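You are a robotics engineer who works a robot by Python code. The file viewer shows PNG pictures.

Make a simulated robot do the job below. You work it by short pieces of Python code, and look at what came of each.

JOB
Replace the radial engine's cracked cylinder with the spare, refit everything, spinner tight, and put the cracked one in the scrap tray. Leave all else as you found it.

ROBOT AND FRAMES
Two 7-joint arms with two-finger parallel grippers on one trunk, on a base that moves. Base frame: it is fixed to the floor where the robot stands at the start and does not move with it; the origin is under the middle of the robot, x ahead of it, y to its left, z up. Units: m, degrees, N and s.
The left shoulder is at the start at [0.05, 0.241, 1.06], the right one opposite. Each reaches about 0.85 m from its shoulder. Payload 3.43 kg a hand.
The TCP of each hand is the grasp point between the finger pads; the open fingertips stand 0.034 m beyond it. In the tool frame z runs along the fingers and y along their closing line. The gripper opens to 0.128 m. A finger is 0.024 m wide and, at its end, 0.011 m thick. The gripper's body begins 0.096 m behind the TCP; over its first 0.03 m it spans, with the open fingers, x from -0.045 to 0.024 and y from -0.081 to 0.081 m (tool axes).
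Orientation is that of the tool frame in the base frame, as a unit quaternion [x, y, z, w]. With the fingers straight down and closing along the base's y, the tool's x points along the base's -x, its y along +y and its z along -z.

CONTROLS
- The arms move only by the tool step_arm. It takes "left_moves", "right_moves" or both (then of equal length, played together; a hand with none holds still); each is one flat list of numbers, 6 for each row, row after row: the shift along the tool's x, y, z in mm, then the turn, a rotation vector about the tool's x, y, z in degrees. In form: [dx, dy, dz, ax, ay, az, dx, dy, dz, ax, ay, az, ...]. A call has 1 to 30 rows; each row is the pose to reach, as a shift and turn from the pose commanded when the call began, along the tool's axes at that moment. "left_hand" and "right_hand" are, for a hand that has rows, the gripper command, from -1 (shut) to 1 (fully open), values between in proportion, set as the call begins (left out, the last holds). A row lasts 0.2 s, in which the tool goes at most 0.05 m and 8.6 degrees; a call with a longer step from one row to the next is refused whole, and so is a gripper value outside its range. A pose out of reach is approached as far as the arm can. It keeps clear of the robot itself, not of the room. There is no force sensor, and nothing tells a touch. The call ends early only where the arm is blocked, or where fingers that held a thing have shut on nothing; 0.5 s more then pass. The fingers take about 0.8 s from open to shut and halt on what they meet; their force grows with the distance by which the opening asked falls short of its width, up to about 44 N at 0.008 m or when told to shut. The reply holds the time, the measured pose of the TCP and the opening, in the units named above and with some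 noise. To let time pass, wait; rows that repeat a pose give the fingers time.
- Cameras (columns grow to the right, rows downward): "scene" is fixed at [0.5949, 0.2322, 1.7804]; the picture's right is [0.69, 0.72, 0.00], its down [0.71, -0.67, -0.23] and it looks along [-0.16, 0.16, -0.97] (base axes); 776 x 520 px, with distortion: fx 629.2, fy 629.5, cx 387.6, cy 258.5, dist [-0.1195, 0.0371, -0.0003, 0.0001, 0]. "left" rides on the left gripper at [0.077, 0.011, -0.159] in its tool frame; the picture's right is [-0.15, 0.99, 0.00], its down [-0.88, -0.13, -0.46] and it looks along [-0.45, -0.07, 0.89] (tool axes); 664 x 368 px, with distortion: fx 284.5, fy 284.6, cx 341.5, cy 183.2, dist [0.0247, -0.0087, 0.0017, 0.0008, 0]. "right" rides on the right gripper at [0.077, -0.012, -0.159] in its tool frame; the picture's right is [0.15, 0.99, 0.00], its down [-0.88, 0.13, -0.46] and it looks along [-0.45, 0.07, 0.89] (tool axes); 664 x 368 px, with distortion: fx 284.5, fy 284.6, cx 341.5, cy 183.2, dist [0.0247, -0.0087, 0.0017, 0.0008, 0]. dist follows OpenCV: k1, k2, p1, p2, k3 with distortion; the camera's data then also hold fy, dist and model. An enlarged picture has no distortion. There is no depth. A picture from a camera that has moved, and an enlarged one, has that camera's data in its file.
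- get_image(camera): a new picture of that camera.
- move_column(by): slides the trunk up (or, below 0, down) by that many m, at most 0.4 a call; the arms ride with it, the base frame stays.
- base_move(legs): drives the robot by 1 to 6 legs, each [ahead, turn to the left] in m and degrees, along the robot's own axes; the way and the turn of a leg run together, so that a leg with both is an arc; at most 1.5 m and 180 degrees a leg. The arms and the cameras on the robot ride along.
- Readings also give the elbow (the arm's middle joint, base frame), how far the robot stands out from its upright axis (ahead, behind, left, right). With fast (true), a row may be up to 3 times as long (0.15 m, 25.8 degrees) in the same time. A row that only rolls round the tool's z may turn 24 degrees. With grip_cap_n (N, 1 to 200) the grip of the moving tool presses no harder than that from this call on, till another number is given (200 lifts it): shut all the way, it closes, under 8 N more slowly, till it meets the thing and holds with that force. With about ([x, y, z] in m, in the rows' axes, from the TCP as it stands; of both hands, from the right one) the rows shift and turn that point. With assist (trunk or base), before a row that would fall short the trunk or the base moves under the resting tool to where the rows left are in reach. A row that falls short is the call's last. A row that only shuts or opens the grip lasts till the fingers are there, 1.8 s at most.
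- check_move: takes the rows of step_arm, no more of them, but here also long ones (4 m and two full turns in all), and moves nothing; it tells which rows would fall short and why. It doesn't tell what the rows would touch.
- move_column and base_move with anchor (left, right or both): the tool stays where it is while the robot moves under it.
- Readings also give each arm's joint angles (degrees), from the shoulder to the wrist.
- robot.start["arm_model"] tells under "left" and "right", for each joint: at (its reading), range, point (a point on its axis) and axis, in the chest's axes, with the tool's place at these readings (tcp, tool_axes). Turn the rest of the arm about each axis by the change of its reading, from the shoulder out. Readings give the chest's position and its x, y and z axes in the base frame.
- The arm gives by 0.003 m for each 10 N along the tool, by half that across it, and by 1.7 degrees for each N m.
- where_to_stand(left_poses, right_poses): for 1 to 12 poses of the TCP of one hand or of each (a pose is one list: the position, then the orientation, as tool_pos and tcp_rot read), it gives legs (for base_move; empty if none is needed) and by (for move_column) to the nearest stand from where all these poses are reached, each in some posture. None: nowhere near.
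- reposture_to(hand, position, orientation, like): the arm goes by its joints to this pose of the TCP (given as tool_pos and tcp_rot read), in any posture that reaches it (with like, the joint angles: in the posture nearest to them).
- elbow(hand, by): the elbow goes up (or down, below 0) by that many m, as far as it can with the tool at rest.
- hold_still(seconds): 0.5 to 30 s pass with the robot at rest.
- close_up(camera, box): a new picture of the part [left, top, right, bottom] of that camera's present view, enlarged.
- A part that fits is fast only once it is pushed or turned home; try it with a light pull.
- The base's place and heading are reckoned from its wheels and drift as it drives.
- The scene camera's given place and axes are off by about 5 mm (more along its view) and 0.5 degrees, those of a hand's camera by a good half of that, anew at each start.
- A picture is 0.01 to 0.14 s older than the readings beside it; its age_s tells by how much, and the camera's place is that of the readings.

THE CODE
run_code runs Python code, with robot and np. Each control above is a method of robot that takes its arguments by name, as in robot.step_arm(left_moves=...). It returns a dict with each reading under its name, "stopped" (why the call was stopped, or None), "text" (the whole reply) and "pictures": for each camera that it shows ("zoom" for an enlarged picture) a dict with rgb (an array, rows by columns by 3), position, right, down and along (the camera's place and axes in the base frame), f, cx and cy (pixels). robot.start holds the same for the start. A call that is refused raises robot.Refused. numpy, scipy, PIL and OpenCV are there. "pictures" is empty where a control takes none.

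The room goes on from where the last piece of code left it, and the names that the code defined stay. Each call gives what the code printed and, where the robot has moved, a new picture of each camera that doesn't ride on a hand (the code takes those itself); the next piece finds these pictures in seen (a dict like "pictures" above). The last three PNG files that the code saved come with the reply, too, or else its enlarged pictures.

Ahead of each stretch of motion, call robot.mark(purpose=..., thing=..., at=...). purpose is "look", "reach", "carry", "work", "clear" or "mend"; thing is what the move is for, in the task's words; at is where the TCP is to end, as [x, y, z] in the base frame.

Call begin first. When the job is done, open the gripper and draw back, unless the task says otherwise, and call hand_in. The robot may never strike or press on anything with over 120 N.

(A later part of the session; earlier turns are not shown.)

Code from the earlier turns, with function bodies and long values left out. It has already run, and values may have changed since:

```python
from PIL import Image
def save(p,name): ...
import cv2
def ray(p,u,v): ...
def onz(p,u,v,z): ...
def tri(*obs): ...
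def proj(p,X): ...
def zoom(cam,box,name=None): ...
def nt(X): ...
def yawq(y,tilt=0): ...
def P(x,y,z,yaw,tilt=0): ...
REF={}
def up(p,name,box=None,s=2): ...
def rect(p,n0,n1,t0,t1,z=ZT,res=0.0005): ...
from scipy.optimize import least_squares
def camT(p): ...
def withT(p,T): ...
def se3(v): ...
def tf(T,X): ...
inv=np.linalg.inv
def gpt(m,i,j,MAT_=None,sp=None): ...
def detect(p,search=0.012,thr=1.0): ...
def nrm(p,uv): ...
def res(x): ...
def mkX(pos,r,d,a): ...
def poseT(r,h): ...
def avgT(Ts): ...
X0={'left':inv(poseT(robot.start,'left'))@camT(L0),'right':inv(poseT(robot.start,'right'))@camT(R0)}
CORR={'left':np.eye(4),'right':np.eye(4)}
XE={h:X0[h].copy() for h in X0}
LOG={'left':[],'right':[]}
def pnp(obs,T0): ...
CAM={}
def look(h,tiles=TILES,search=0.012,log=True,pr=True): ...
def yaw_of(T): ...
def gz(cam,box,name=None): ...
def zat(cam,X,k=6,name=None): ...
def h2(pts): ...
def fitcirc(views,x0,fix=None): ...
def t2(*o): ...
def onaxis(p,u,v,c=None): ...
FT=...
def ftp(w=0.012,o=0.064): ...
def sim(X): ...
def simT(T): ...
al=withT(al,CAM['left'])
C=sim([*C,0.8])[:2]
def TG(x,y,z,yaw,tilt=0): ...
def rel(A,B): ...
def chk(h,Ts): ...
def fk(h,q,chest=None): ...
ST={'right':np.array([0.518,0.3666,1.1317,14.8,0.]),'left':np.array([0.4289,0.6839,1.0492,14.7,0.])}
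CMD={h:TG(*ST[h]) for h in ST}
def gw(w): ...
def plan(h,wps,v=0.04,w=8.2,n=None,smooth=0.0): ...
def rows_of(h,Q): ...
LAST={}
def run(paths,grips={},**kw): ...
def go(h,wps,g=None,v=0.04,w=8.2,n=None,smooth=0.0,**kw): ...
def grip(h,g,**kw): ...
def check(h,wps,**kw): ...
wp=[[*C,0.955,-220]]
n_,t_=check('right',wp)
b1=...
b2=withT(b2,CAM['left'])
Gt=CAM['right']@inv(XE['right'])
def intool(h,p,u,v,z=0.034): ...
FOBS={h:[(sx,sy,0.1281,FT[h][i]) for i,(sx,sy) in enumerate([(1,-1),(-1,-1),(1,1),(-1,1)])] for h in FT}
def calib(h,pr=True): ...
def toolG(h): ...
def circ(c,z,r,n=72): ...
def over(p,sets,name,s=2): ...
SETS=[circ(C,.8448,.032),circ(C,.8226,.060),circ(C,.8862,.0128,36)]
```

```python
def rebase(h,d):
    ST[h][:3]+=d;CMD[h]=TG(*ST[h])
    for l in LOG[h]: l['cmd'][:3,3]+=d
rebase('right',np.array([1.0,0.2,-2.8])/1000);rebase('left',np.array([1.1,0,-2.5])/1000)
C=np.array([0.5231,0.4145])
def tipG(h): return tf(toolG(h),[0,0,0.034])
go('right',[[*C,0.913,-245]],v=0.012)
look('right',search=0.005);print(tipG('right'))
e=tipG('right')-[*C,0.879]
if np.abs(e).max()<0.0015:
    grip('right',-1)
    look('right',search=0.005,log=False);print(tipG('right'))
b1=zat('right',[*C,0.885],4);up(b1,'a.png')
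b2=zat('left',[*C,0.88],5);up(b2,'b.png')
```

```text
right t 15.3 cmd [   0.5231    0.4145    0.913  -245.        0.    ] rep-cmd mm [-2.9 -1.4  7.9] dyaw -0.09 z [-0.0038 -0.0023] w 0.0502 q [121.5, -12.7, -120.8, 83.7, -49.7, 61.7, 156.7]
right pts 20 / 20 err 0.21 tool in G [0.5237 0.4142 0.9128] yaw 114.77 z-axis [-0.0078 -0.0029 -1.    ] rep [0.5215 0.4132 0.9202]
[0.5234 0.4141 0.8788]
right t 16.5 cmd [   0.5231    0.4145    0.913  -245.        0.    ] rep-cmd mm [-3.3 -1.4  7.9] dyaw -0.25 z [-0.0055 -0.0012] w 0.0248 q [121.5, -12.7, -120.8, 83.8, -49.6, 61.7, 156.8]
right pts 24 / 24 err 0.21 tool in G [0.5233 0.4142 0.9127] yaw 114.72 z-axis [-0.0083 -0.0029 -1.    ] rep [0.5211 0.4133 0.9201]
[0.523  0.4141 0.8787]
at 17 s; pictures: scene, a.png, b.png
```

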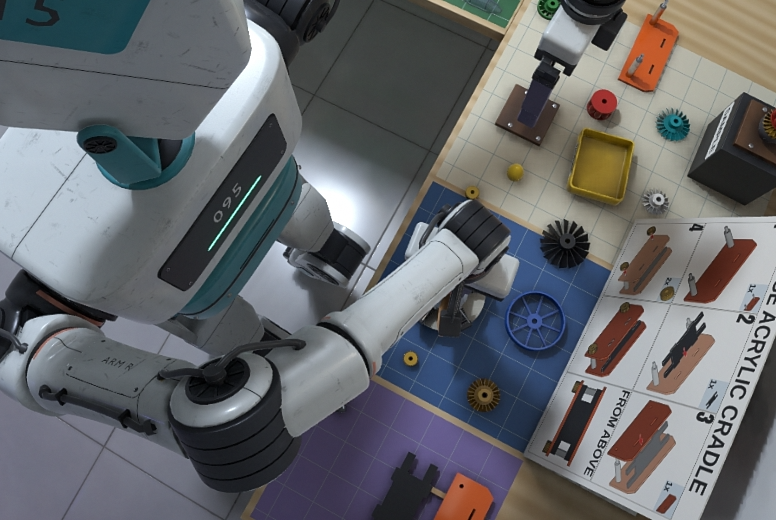

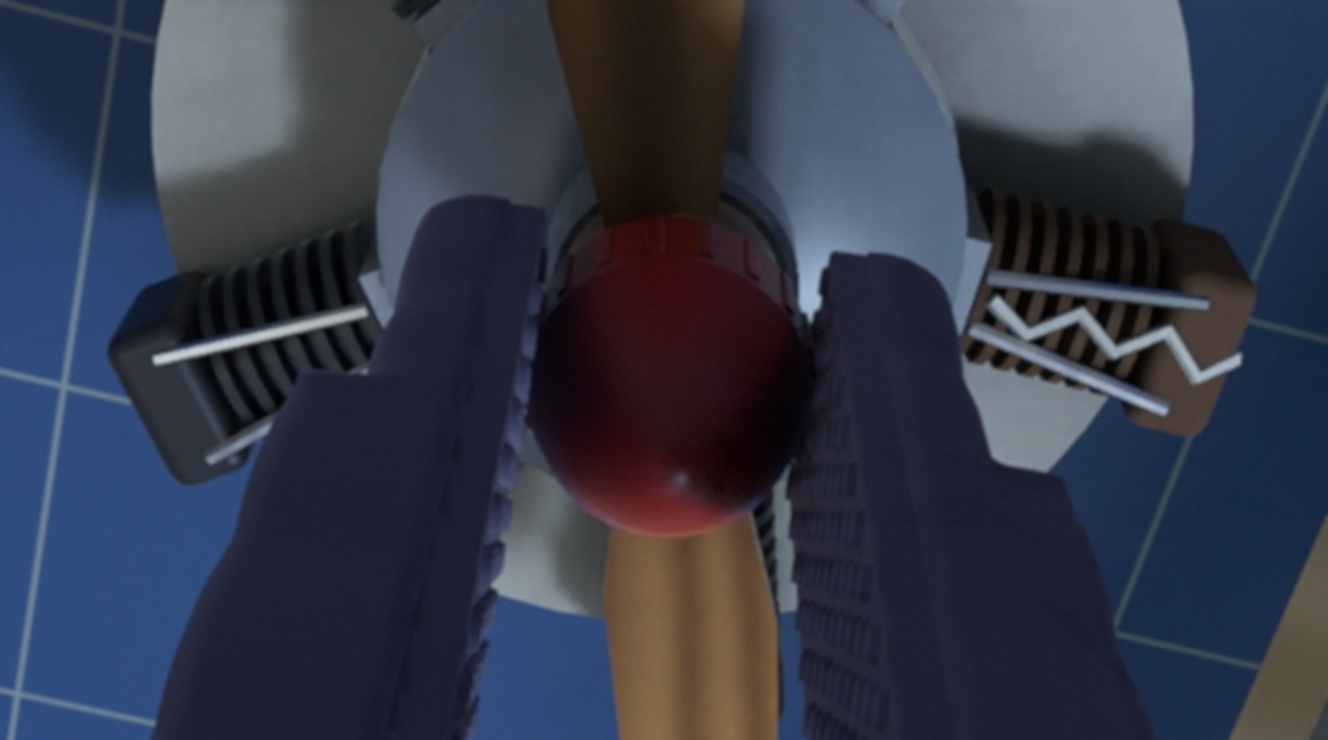

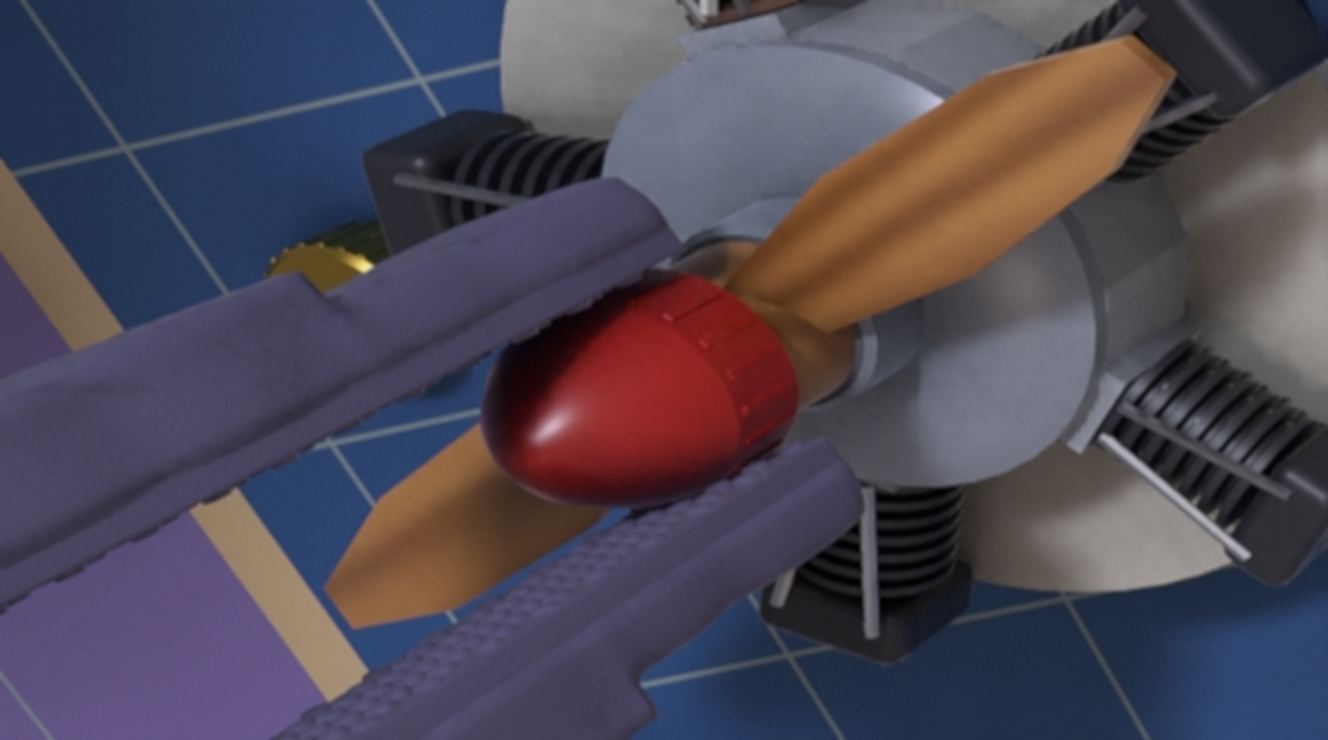

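```python
HB=[250,110,416,202]
sp0=gz('right',HB)
robot.mark(purpose='work',thing='spinner',at=[float(C[0]),float(C[1]),0.921])
go('right',[[*C,0.9135,-155]])
look('right',search=0.005,log=False);print(tipG('right'))
sp1=gz('right',HB)
def pair(a,b,name,box=(180,0,480,370),s=2):
    ims=[Image.fromarray(p['rgb']).crop(box) for p in(a,b)];W,H=ims[0].size
    o=Image.new('RGB',(2*W*s,H*s));[o.paste(im.resize((W*s,H*s),Image.BICUBIC),(i*W*s,0)) for i,im in enumerate(ims)];o.save(name)
pair(sp0,sp1,'a.png')
b2=zat('left',[*C,0.88],5);up(b2,'b.png')
```

```text
right t 19.3 cmd [   0.5231    0.4145    0.9135 -155.        0.    ] rep-cmd mm [-1.8 -0.5  5. ] dyaw 0.07 z [0.002  0.0004] w 0.0248 q [111.6, -7.9, -109.8, 84.2, -65.2, 71.0, 73.8]
right pts 65 / 65 err 0.17 tool in G [0.5233 0.4148 0.913 ] yaw -155.15 z-axis [ 0.0046 -0.0003 -1.    ] rep [0.522  0.4132 0.9195]
[0.5234 0.4148 0.879 ]
at 19 s; pictures: scene, a.png, b.png
```

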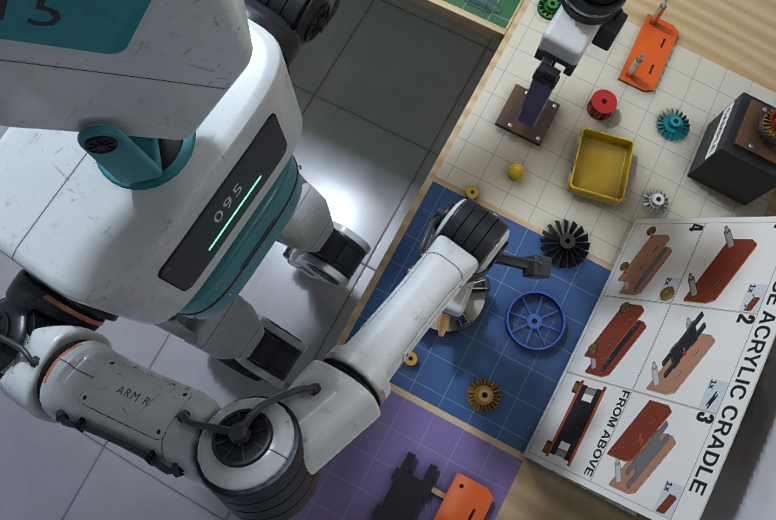

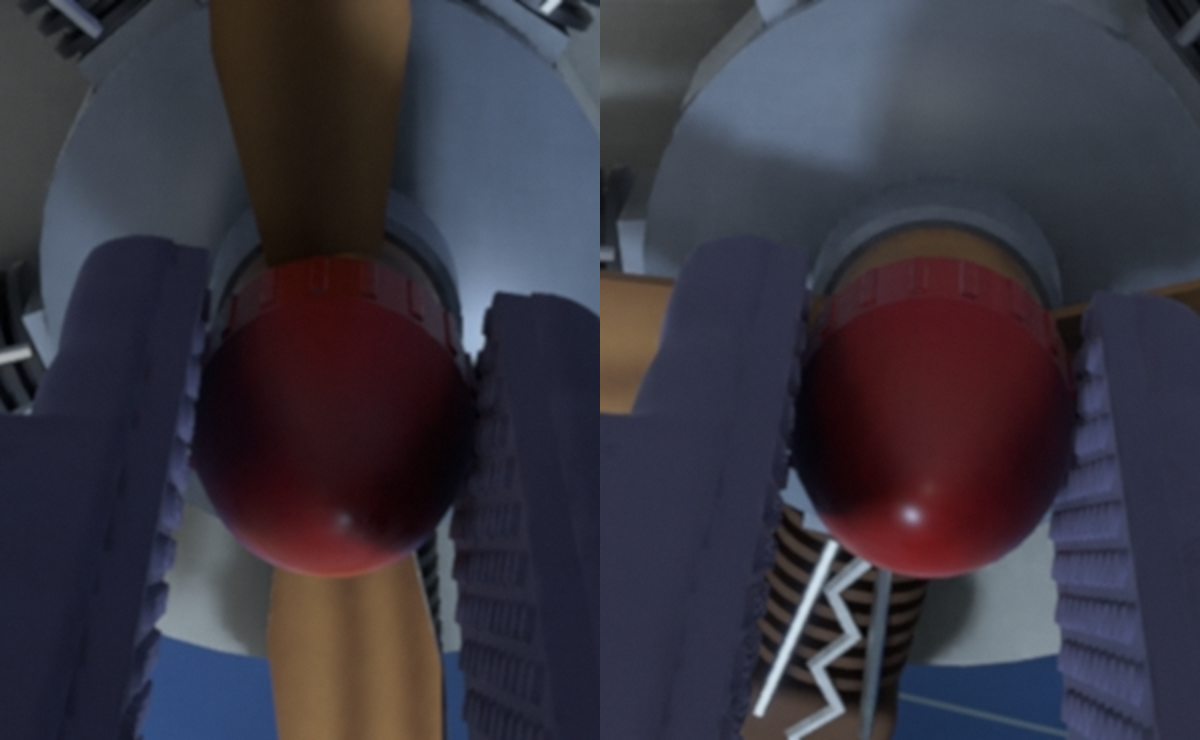

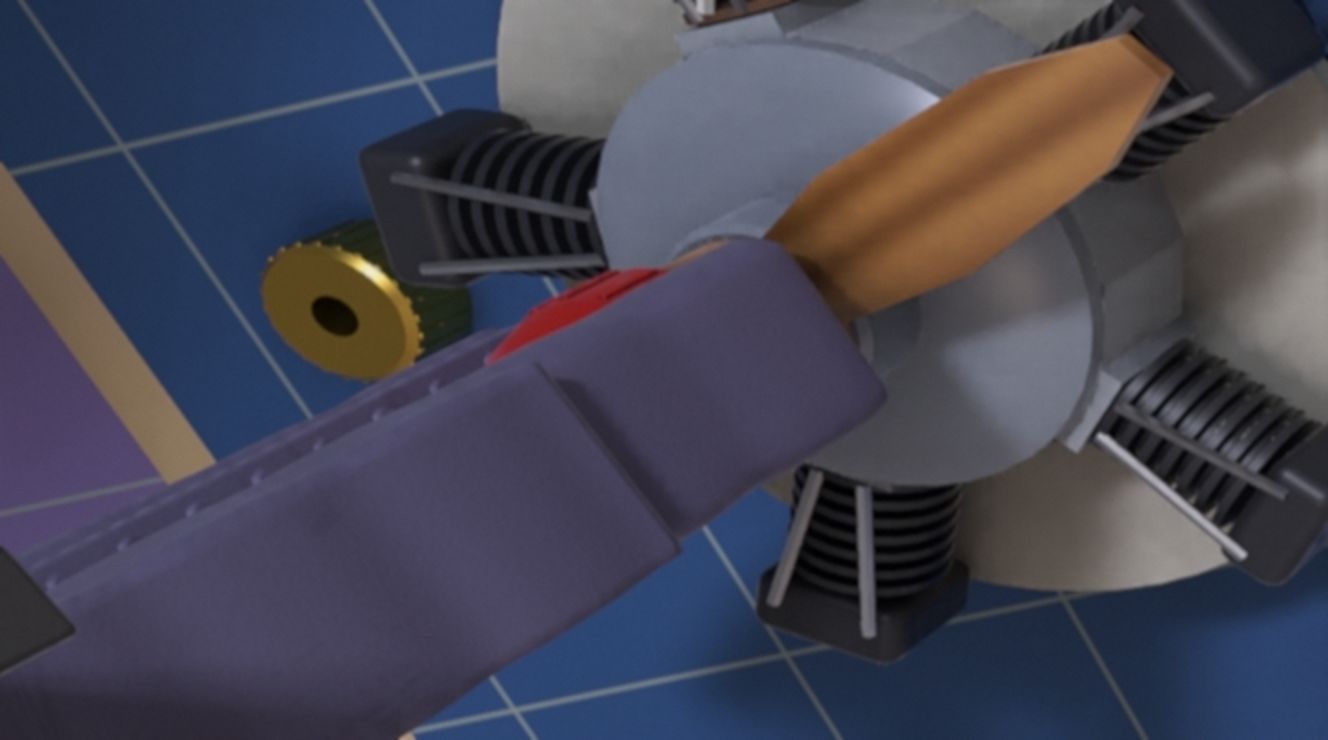

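```python
wp=[[*C,0.9150,75]]
print(check('right',wp))
try:
    go('right',wp,w=16)
except robot.Refused as e:
    print(e); go('right',wp)
look('right',search=0.005,log=False);print(tipG('right'))
sp2=gz('right',HB);pair(sp1,sp2,'a.png')
look('left',search=0.005,log=False)
b2=zat('left',[*C,0.88],5);up(b2,'b.png')
print(LAST['r']['text'])
```

```text
(30, 'every row is in reach')
right t 22.8 cmd [ 0.5231  0.4145  0.915  75.      0.    ] rep-cmd mm [-3.4 -0.8  5.1] dyaw 0.14 z [ 0.0024 -0.0032] w 0.0248 q [97.6, -4.9, -94.9, 84.1, -81.9, 85.4, -152.2]
right pts 34 / 34 err 0.26 tool in G [0.5229 0.4143 0.9137] yaw 75.05 z-axis [-0.004  -0.0035 -1.    ] rep [0.5192 0.4137 0.9208]
[0.5227 0.4142 0.8797]
left pts 91 / 91 err 0.20 tool in G [0.4305 0.6841 1.0464] yaw 14.68 z-axis [ 0.0016 -0.0025 -1.    ] rep [0.4281 0.6819 1.0537]
time_s: 22.8
left_tool_pos: [0.4285, 0.6816, 1.0514]
left_tcp_rot: [-0.128, 0.992, 0.001, 0.0]
left_width: 0.1281
left_joint angles: [-10.2, 114.6, 23.7, 111.9, 117.0, -91.7, 29.7]
left_elbow: [0.1325, 0.7448, 1.2712]
right_tool_pos: [0.5197, 0.4137, 0.9201]
right_tcp_rot: [-0.61, 0.793, -0.002, 0.0]
right_width: 0.0248
right_joint angles: [97.6, -4.9, -94.9, 84.1, -81.9, 85.4, -152.2]
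right_elbow: [0.5659, 0.1189, 1.1783]
right joints allow a turn about the tool's z of: [330.0, -20.0]
trunk travel left (down, up): [-0.311, 0.09]
robot x, y, heading: [0.1735, 0.2165, 14.3]
stands out: [0.452, 0.28, 0.592, 0.296]
chest position: [0.1755, 0.2169, 1.1395]
chest axes: [[0.9677, 0.2523, -0.0002], [-0.2523, 0.9677, -0.0005], [0.0001, 0.0005, 1.0]]
at 23 s; pictures: scene, a.png, b.png
```

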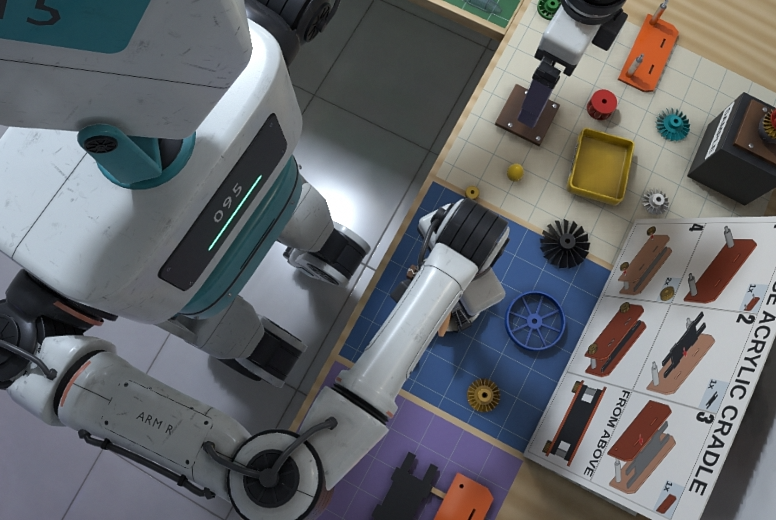

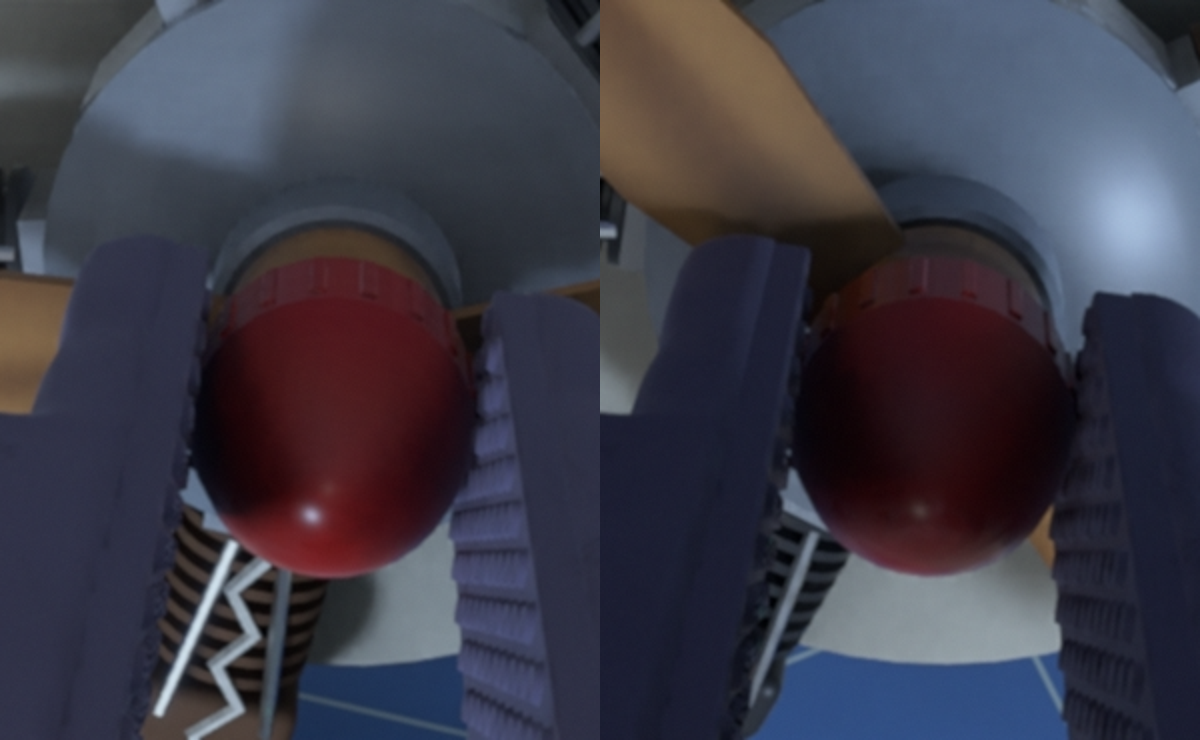

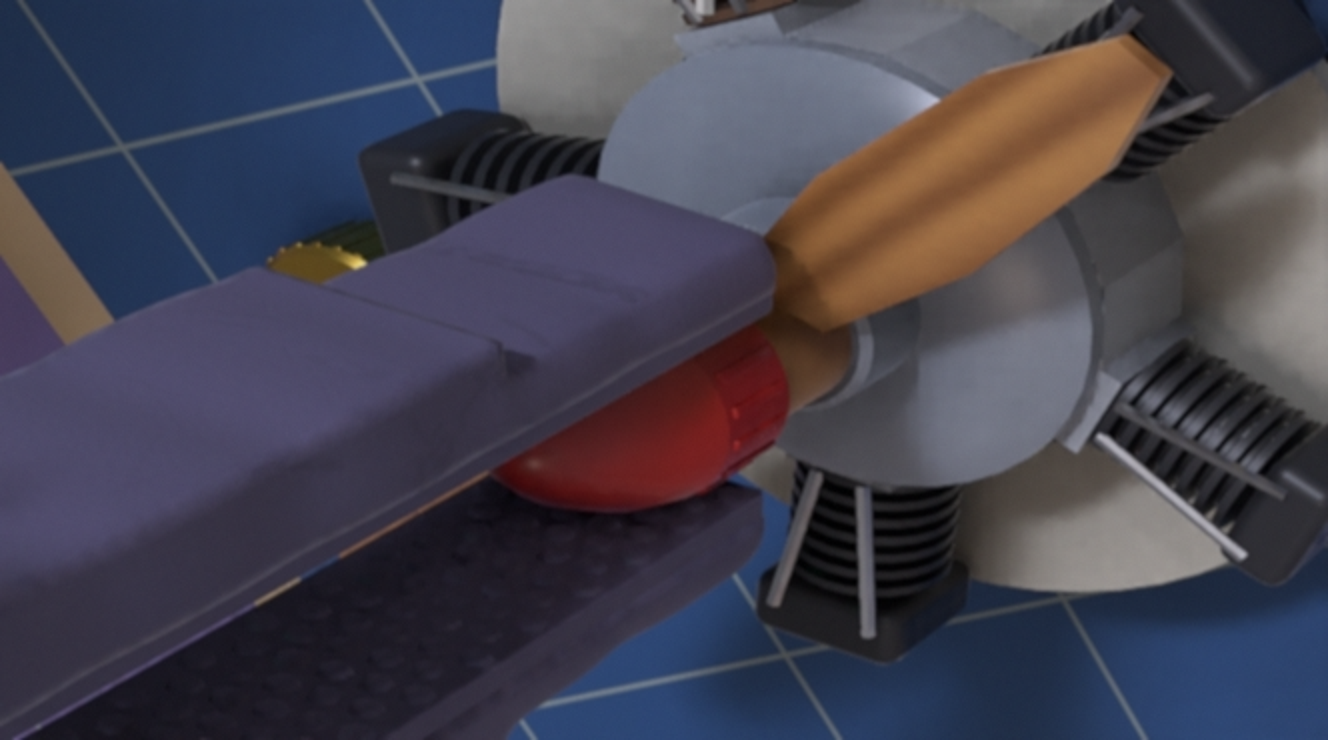

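```python
def rewind(yaw,z):
    Q=plan('right',[[*C,z,yaw]],w=22); Q=np.vstack([ST['right'],ST['right'],ST['right'],Q])
    run({'right':Q},{'right':gw(0.036)})
grip('right',gw(0.036))
go('right',[[*C,0.9140,-245]],w=22)
look('right',search=0.005);print(tipG('right'))
e=tipG('right')-[*C,0.880]
if np.abs(e).max()<0.0015:
    grip('right',-1); sp0=gz('right',HB)
    go('right',[[*C,0.9162,75]],w=16)
    look('right',search=0.005,log=False);print(tipG('right'))
sp2=gz('right',HB);pair(sp0,sp2,'a.png')
b2=zat('left',[*C,0.88],5);up(b2,'b.png')
```

```text
right t 23.8 cmd [ 0.5231  0.4145  0.915  75.      0.    ] rep-cmd mm [-1.9 -2.2  6.2] dyaw -0.44 z [ 0.0008 -0.0044] w 0.0359 q [97.7, -5.0, -94.8, 83.8, -81.7, 85.6, -151.9]
right t 27.5 cmd [   0.5231    0.4145    0.914  -245.        0.    ] rep-cmd mm [-2.7 -1.3  5.5] dyaw -0.25 z [-0.0038 -0.0023] w 0.0359 q [121.7, -12.7, -120.9, 83.8, -49.5, 61.6, 156.7]
right pts 22 / 22 err 0.22 tool in G [0.5233 0.4141 0.9135] yaw 114.69 z-axis [-0.0072 -0.0028 -1.    ] rep [0.5207 0.4117 0.921 ]
[0.5231 0.414  0.8795]
right t 28.2 cmd [   0.5231    0.4145    0.914  -245.        0.    ] rep-cmd mm [-2.7 -1.4  5.6] dyaw -0.25 z [-0.0038 -0.0023] w 0.0254 q [121.7, -12.7, -120.8, 83.8, -49.5, 61.6, 156.7]
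right t 32.8 cmd [ 0.5231  0.4145  0.9162 75.      0.    ] rep-cmd mm [-2.3  0.   4.2] dyaw 0.05 z [-0.002 -0.004] w 0.0254 q [97.6, -4.9, -94.9, 84.0, -81.7, 85.4, -152.3]
right pts 37 / 37 err 0.25 tool in G [0.5229 0.4141 0.9145] yaw 75.01 z-axis [-0.0059 -0.0024 -1.    ] rep [0.5195 0.4135 0.9236]
[0.5227 0.4141 0.8805]
at 33 s; pictures: scene, a.png, b.png
```

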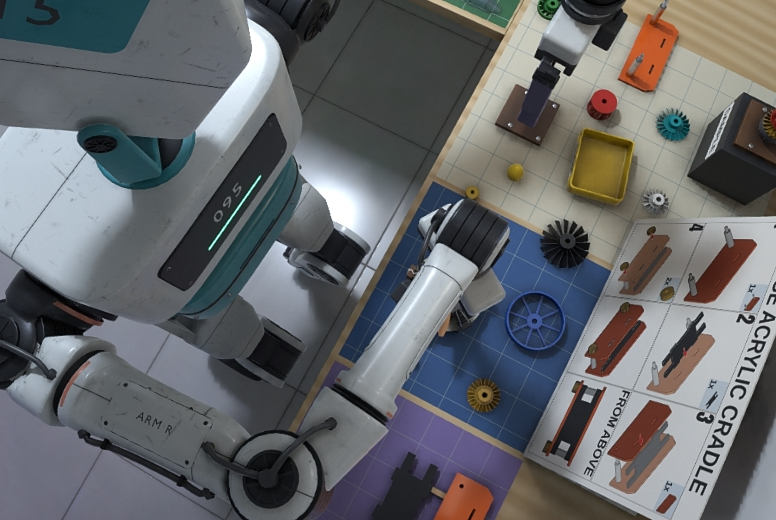

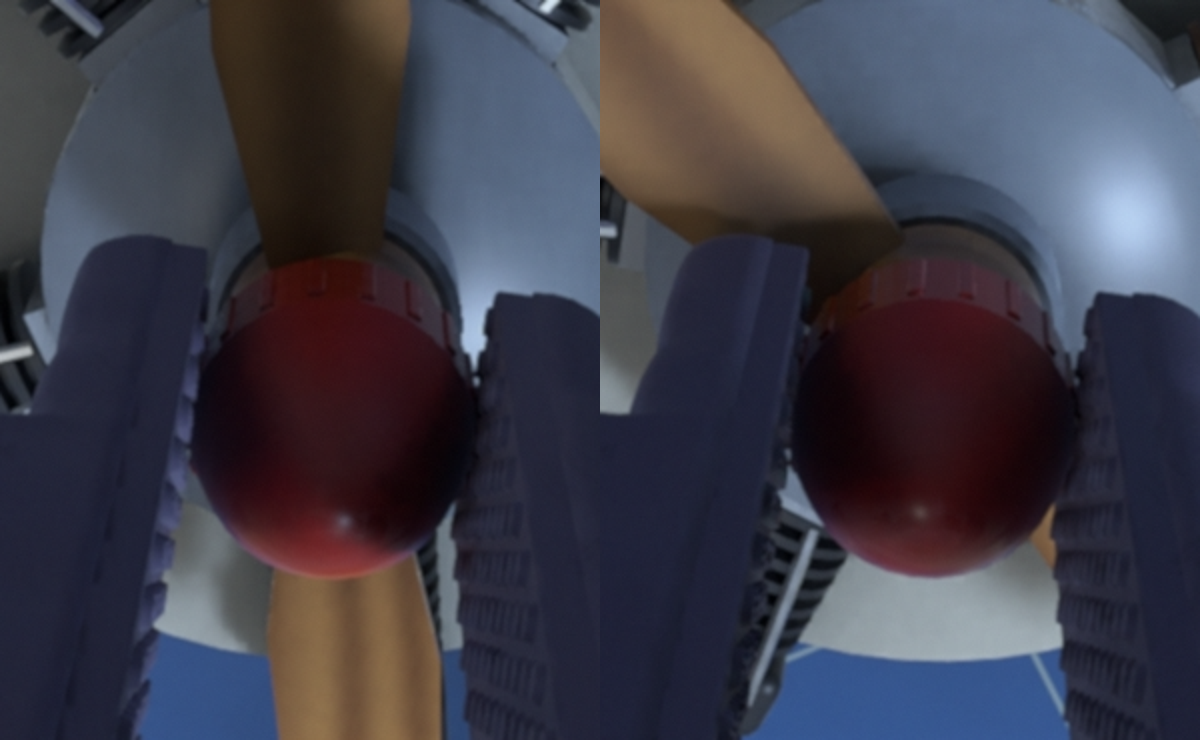

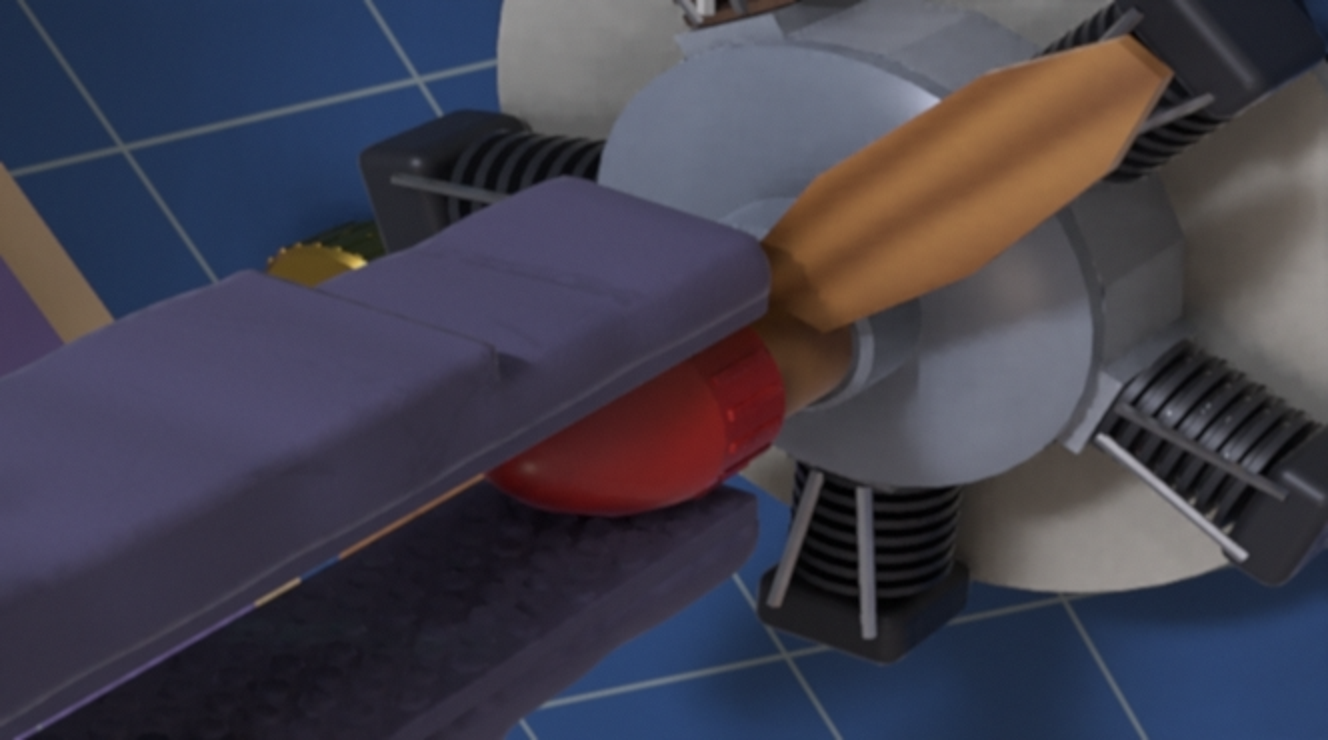

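```python
def stroke(z0):
    global sp0,sp2,b2
    grip('right',gw(0.036))
    go('right',[[*C,z0,-245]],w=22)
    grip('right',-1); sp0=gz('right',HB)
    go('right',[[*C,z0+0.0022,75]],w=16)
    look('right',search=0.005,log=False);print(tipG('right'),'lag',ST['right'][2]-toolG('right')[2,3])
    sp2=gz('right',HB);pair(sp0,sp2,'a.png')
    b2=zat('left',[*C,0.88],5);up(b2,'b.png')
stroke(0.9149)
```

```text
right t 33.6 cmd [ 0.5231  0.4145  0.9162 75.      0.    ] rep-cmd mm [-1.7 -0.5  6.1] dyaw -0.21 z [-0.0004 -0.0028] w 0.036 q [97.8, -4.9, -94.8, 83.9, -81.6, 85.5, -152.0]
right t 37.3 cmd [   0.5231    0.4145    0.9149 -245.        0.    ] rep-cmd mm [-0.9 -1.9  7. ] dyaw -0.35 z [0.0032 0.005 ] w 0.036 q [121.1, -11.8, -119.6, 84.6, -51.5, 62.1, 158.1]
right t 38.4 cmd [   0.5231    0.4145    0.9149 -245.        0.    ] rep-cmd mm [-0.8 -1.8  7.1] dyaw -0.25 z [0.0016 0.0061] w 0.0251 q [121.1, -11.8, -119.6, 84.5, -51.5, 62.1, 158.1]
right t 43.0 cmd [ 0.5231  0.4145  0.9171 75.      0.    ] rep-cmd mm [-3.3 -1.5  5.9] dyaw -0.27 z [ 0.0012 -0.0016] w 0.0251 q [96.9, -4.8, -94.0, 84.3, -82.8, 86.4, -151.5]
right pts 36 / 36 err 0.25 tool in G [0.5226 0.4138 0.9161] yaw 74.72 z-axis [-0.0008 -0.0027 -1.    ] rep [0.5201 0.4138 0.924 ]
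[0.5226 0.4137 0.8821] lag 0.0010495874633096314
at 43 s; pictures: scene, a.png, b.png
```

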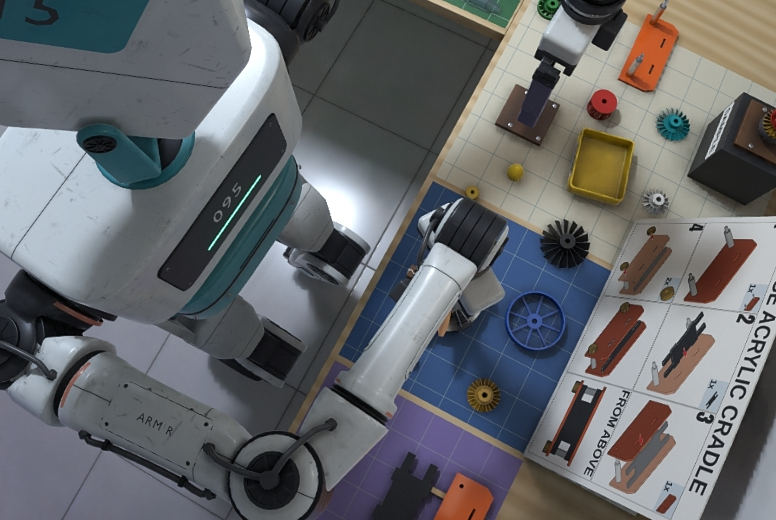

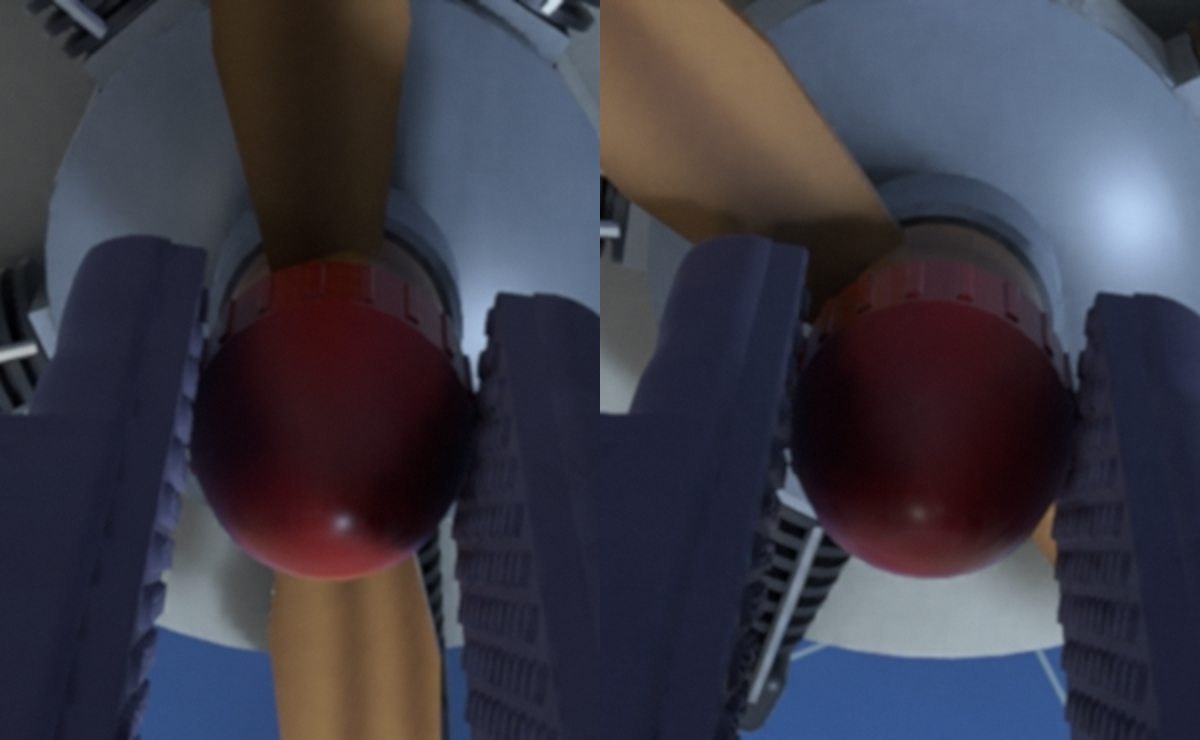

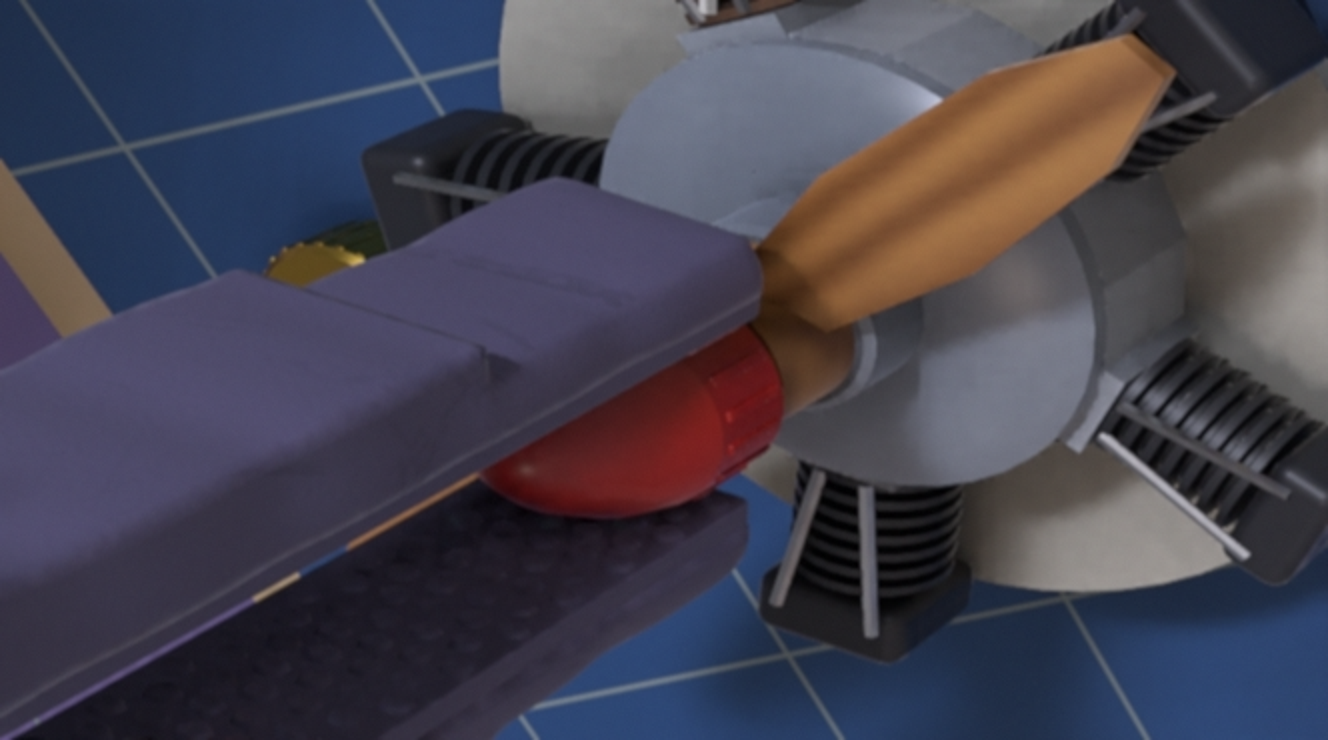

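```python
go('right',[[*C,0.920,75]])
look('right',search=0.005,log=False);print(tipG('right'),'lag',ST['right'][2]-toolG('right')[2,3])
sp3=gz('right',HB);pair(sp2,sp3,'a.png')
b2=zat('left',[*C,0.88],5);up(b2,'b.png')
```

```text
right t 43.3 cmd [ 0.5231  0.4145  0.92   75.      0.    ] rep-cmd mm [-3.3 -1.5  3. ] dyaw -0.37 z [ 0.0024 -0.0032] w 0.0251 q [97.9, -4.9, -94.7, 84.3, -81.8, 85.7, -151.5]
right pts 36 / 36 err 0.25 tool in G [0.5226 0.4138 0.9161] yaw 74.69 z-axis [-0.001  -0.0031 -1.    ] rep [0.52   0.4139 0.9241]
[0.5226 0.4137 0.8821] lag 0.00394026109881096
at 43 s; pictures: scene, a.png, b.png
```

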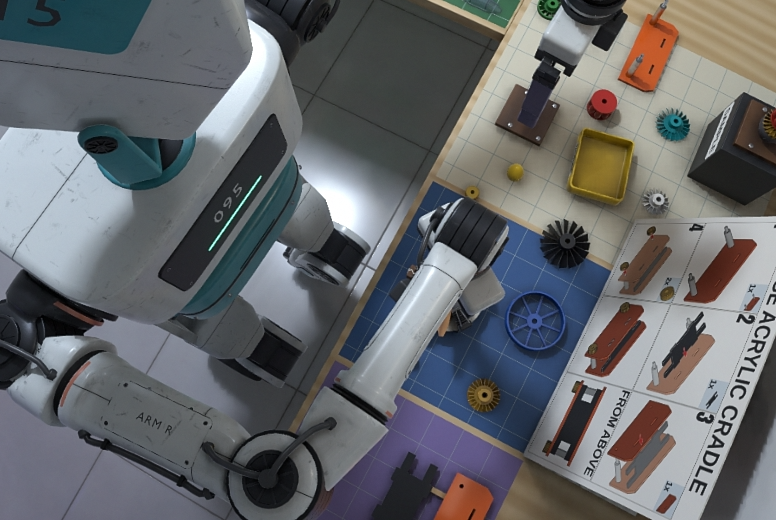

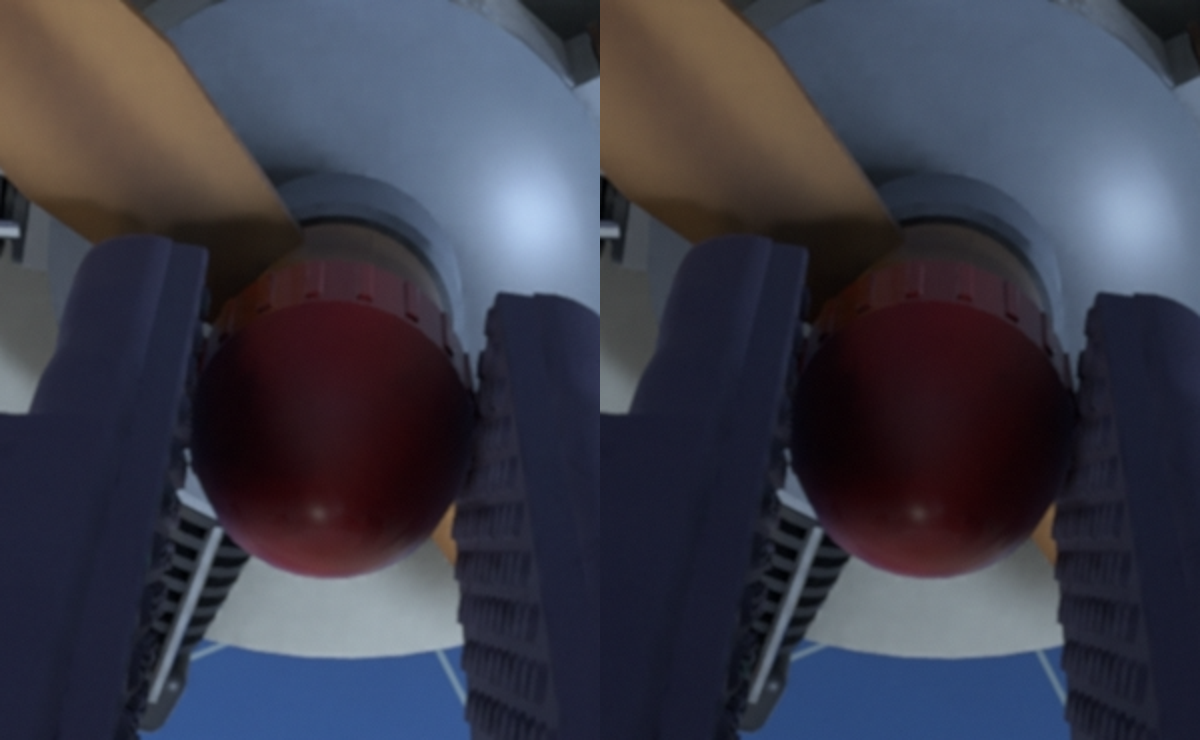

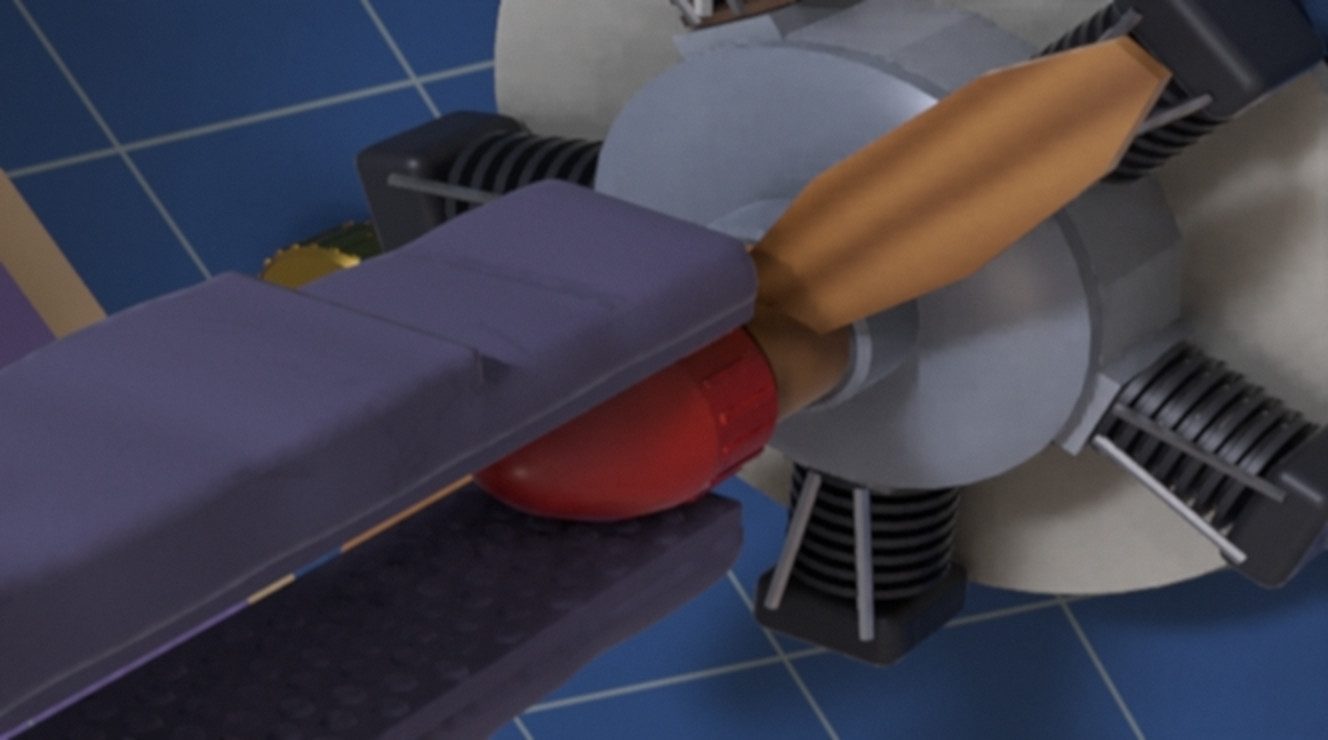

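```python
def stroke(lead=0.0036):
    global sp0,sp2,b2
    z0=toolG('right')[2,3]+0.0003
    go('right',[[*C,z0,75]],g=gw(0.036),n=3)
    go('right',[[*C,z0,-245]],w=22)
    grip('right',-1); sp0=gz('right',HB)
    go('right',[[*C,z0+lead,75]],w=16)
    look('right',search=0.005,log=False);print(tipG('right'),'lag',ST['right'][2]-toolG('right')[2,3])
    sp2=gz('right',HB);pair(sp0,sp2,'a.png')
    b2=zat('left',[*C,0.88],5);up(b2,'b.png')
stroke()
```

```text
right t 44.5 cmd [ 0.5231  0.4145  0.9164 75.      0.    ] rep-cmd mm [-2.5 -2.   8.3] dyaw -0.37 z [0. 0.] w 0.0361 q [97.9, -4.8, -94.5, 84.2, -81.7, 85.7, -151.8]
right t 48.1 cmd [   0.5231    0.4145    0.9164 -245.        0.    ] rep-cmd mm [-3.7 -1.4  7.3] dyaw -0.50 z [-0.0016 -0.0061] w 0.0361 q [120.6, -12.0, -118.9, 83.7, -51.8, 63.4, 158.2]
right t 48.6 cmd [   0.5231    0.4145    0.9164 -245.        0.    ] rep-cmd mm [-3.7 -1.4  7.3] dyaw 0.01 z [-0.0022 -0.0034] w 0.0253 q [120.5, -11.9, -118.9, 83.6, -51.9, 63.5, 157.9]
right t 53.2 cmd [ 0.5231  0.4145  0.92   75.      0.    ] rep-cmd mm [-2.3 -0.5  2.9] dyaw 0.14 z [-0.0012  0.0016] w 0.0253 q [96.8, -4.7, -93.5, 84.2, -82.8, 86.5, -152.1]
right pts 38 / 38 err 0.25 tool in G [0.523  0.4147 0.9176] yaw 74.89 z-axis [-0.0052  0.0024 -1.    ] rep [0.5192 0.4142 0.9244]
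[0.5228 0.4148 0.8836] lag 0.0023787049458031673
at 53 s; pictures: scene, a.png, b.png
```

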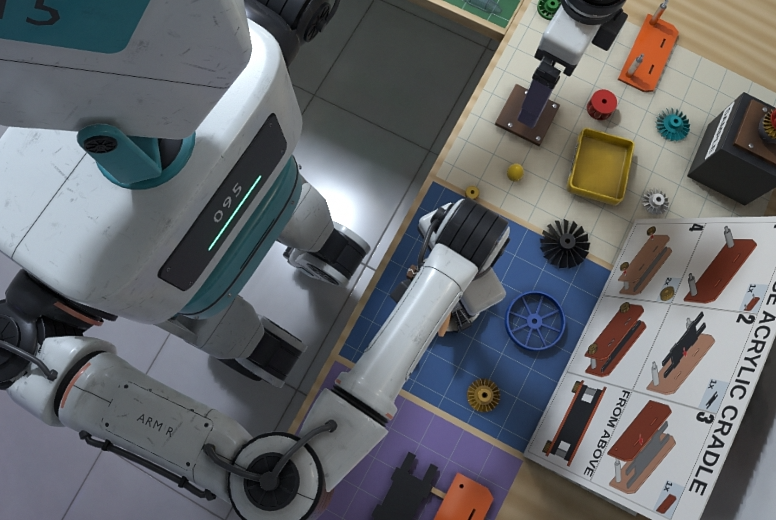

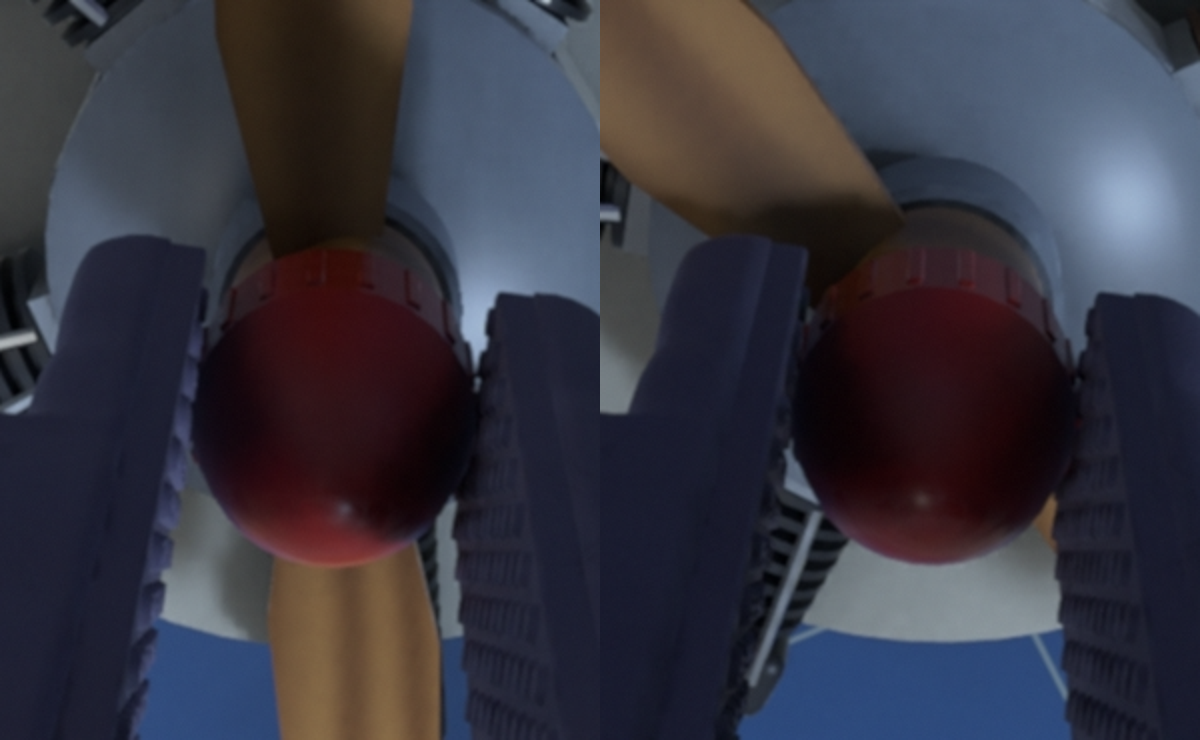

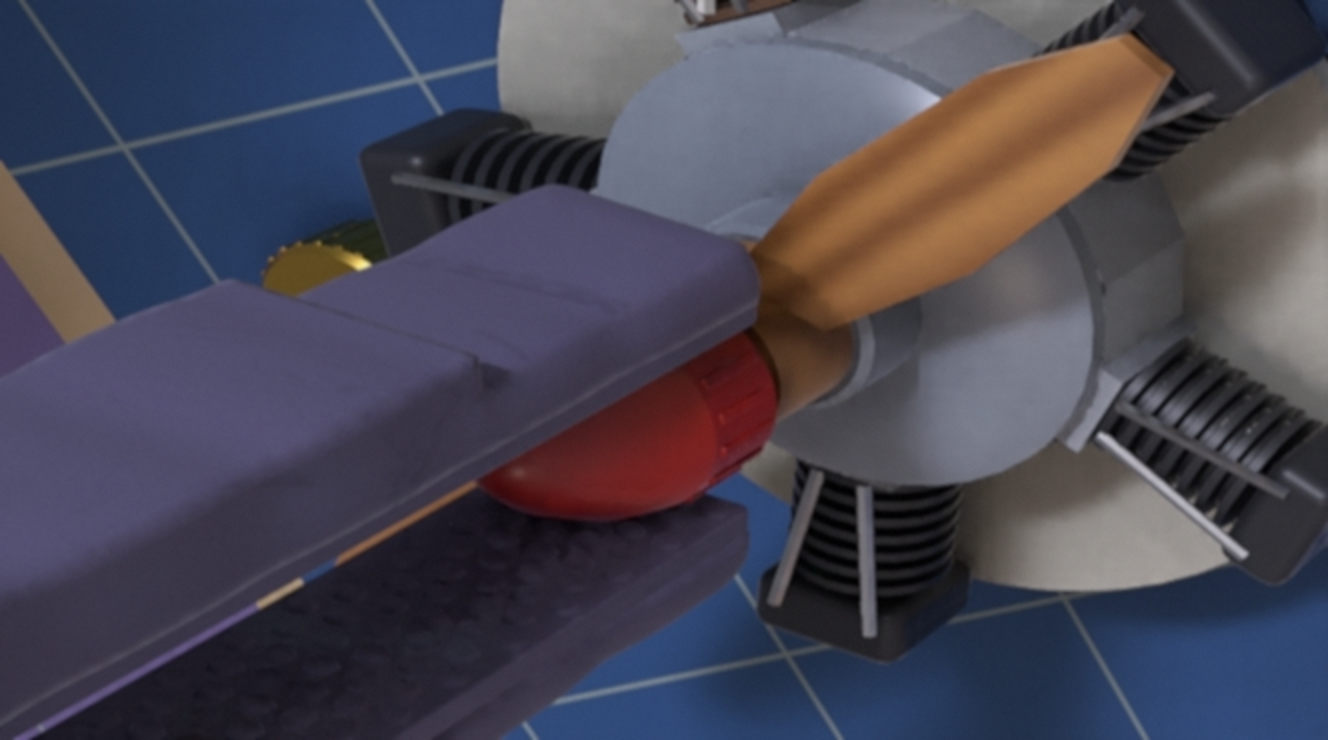

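```python
def stroke(lead=0.0036,dz=-0.0002):
    global sp0,sp2,b2
    z0=toolG('right')[2,3]+dz
    go('right',[[*C,z0,75]],g=gw(0.036),n=3)
    go('right',[[*C,z0,-245]],w=22)
    grip('right',-1); sp0=gz('right',HB)
    go('right',[[*C,z0+lead,75]],w=16)
    look('right',search=0.005,log=False);lag=ST['right'][2]-toolG('right')[2,3];print(tipG('right'),'lag',lag)
    sp2=gz('right',HB);pair(sp0,sp2,'a.png')
    b2=zat('left',[*C,0.88],5);up(b2,'b.png')
    return lag
stroke(dz=-0.0006)
```

```text
right t 54.4 cmd [ 0.5231  0.4145  0.917  75.      0.    ] rep-cmd mm [-2.7 -1.7  7.4] dyaw -0.27 z [-0.0012  0.0016] w 0.0364 q [96.8, -4.5, -93.5, 84.4, -82.8, 86.5, -151.6]
right t 58.1 cmd [   0.5231    0.4145    0.917  -245.        0.    ] rep-cmd mm [-1.5 -0.4  6.1] dyaw -0.25 z [ 0. -0.] w 0.0364 q [119.4, -11.0, -117.4, 83.9, -54.0, 64.4, 159.2]
right t 58.8 cmd [   0.5231    0.4145    0.917  -245.        0.    ] rep-cmd mm [-1.6 -0.4  6.2] dyaw -0.25 z [ 0. -0.] w 0.0253 q [119.4, -11.0, -117.4, 84.0, -54.0, 64.4, 159.2]
right t 63.4 cmd [ 0.5231  0.4145  0.9206 75.      0.    ] rep-cmd mm [-2.  -1.4  7.5] dyaw -0.20 z [-0.0088 -0.0017] w 0.0253 q [97.2, -4.6, -93.2, 83.7, -82.1, 86.9, -152.3]
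right pts 40 / 40 err 0.24 tool in G [0.5237 0.4142 0.9213] yaw 74.78 z-axis [-0.0104  0.0005 -0.9999] rep [0.5214 0.4144 0.9276]
[0.5234 0.4143 0.8873] lag -0.000731515155429241
at 63 s; pictures: scene, a.png, b.png
```

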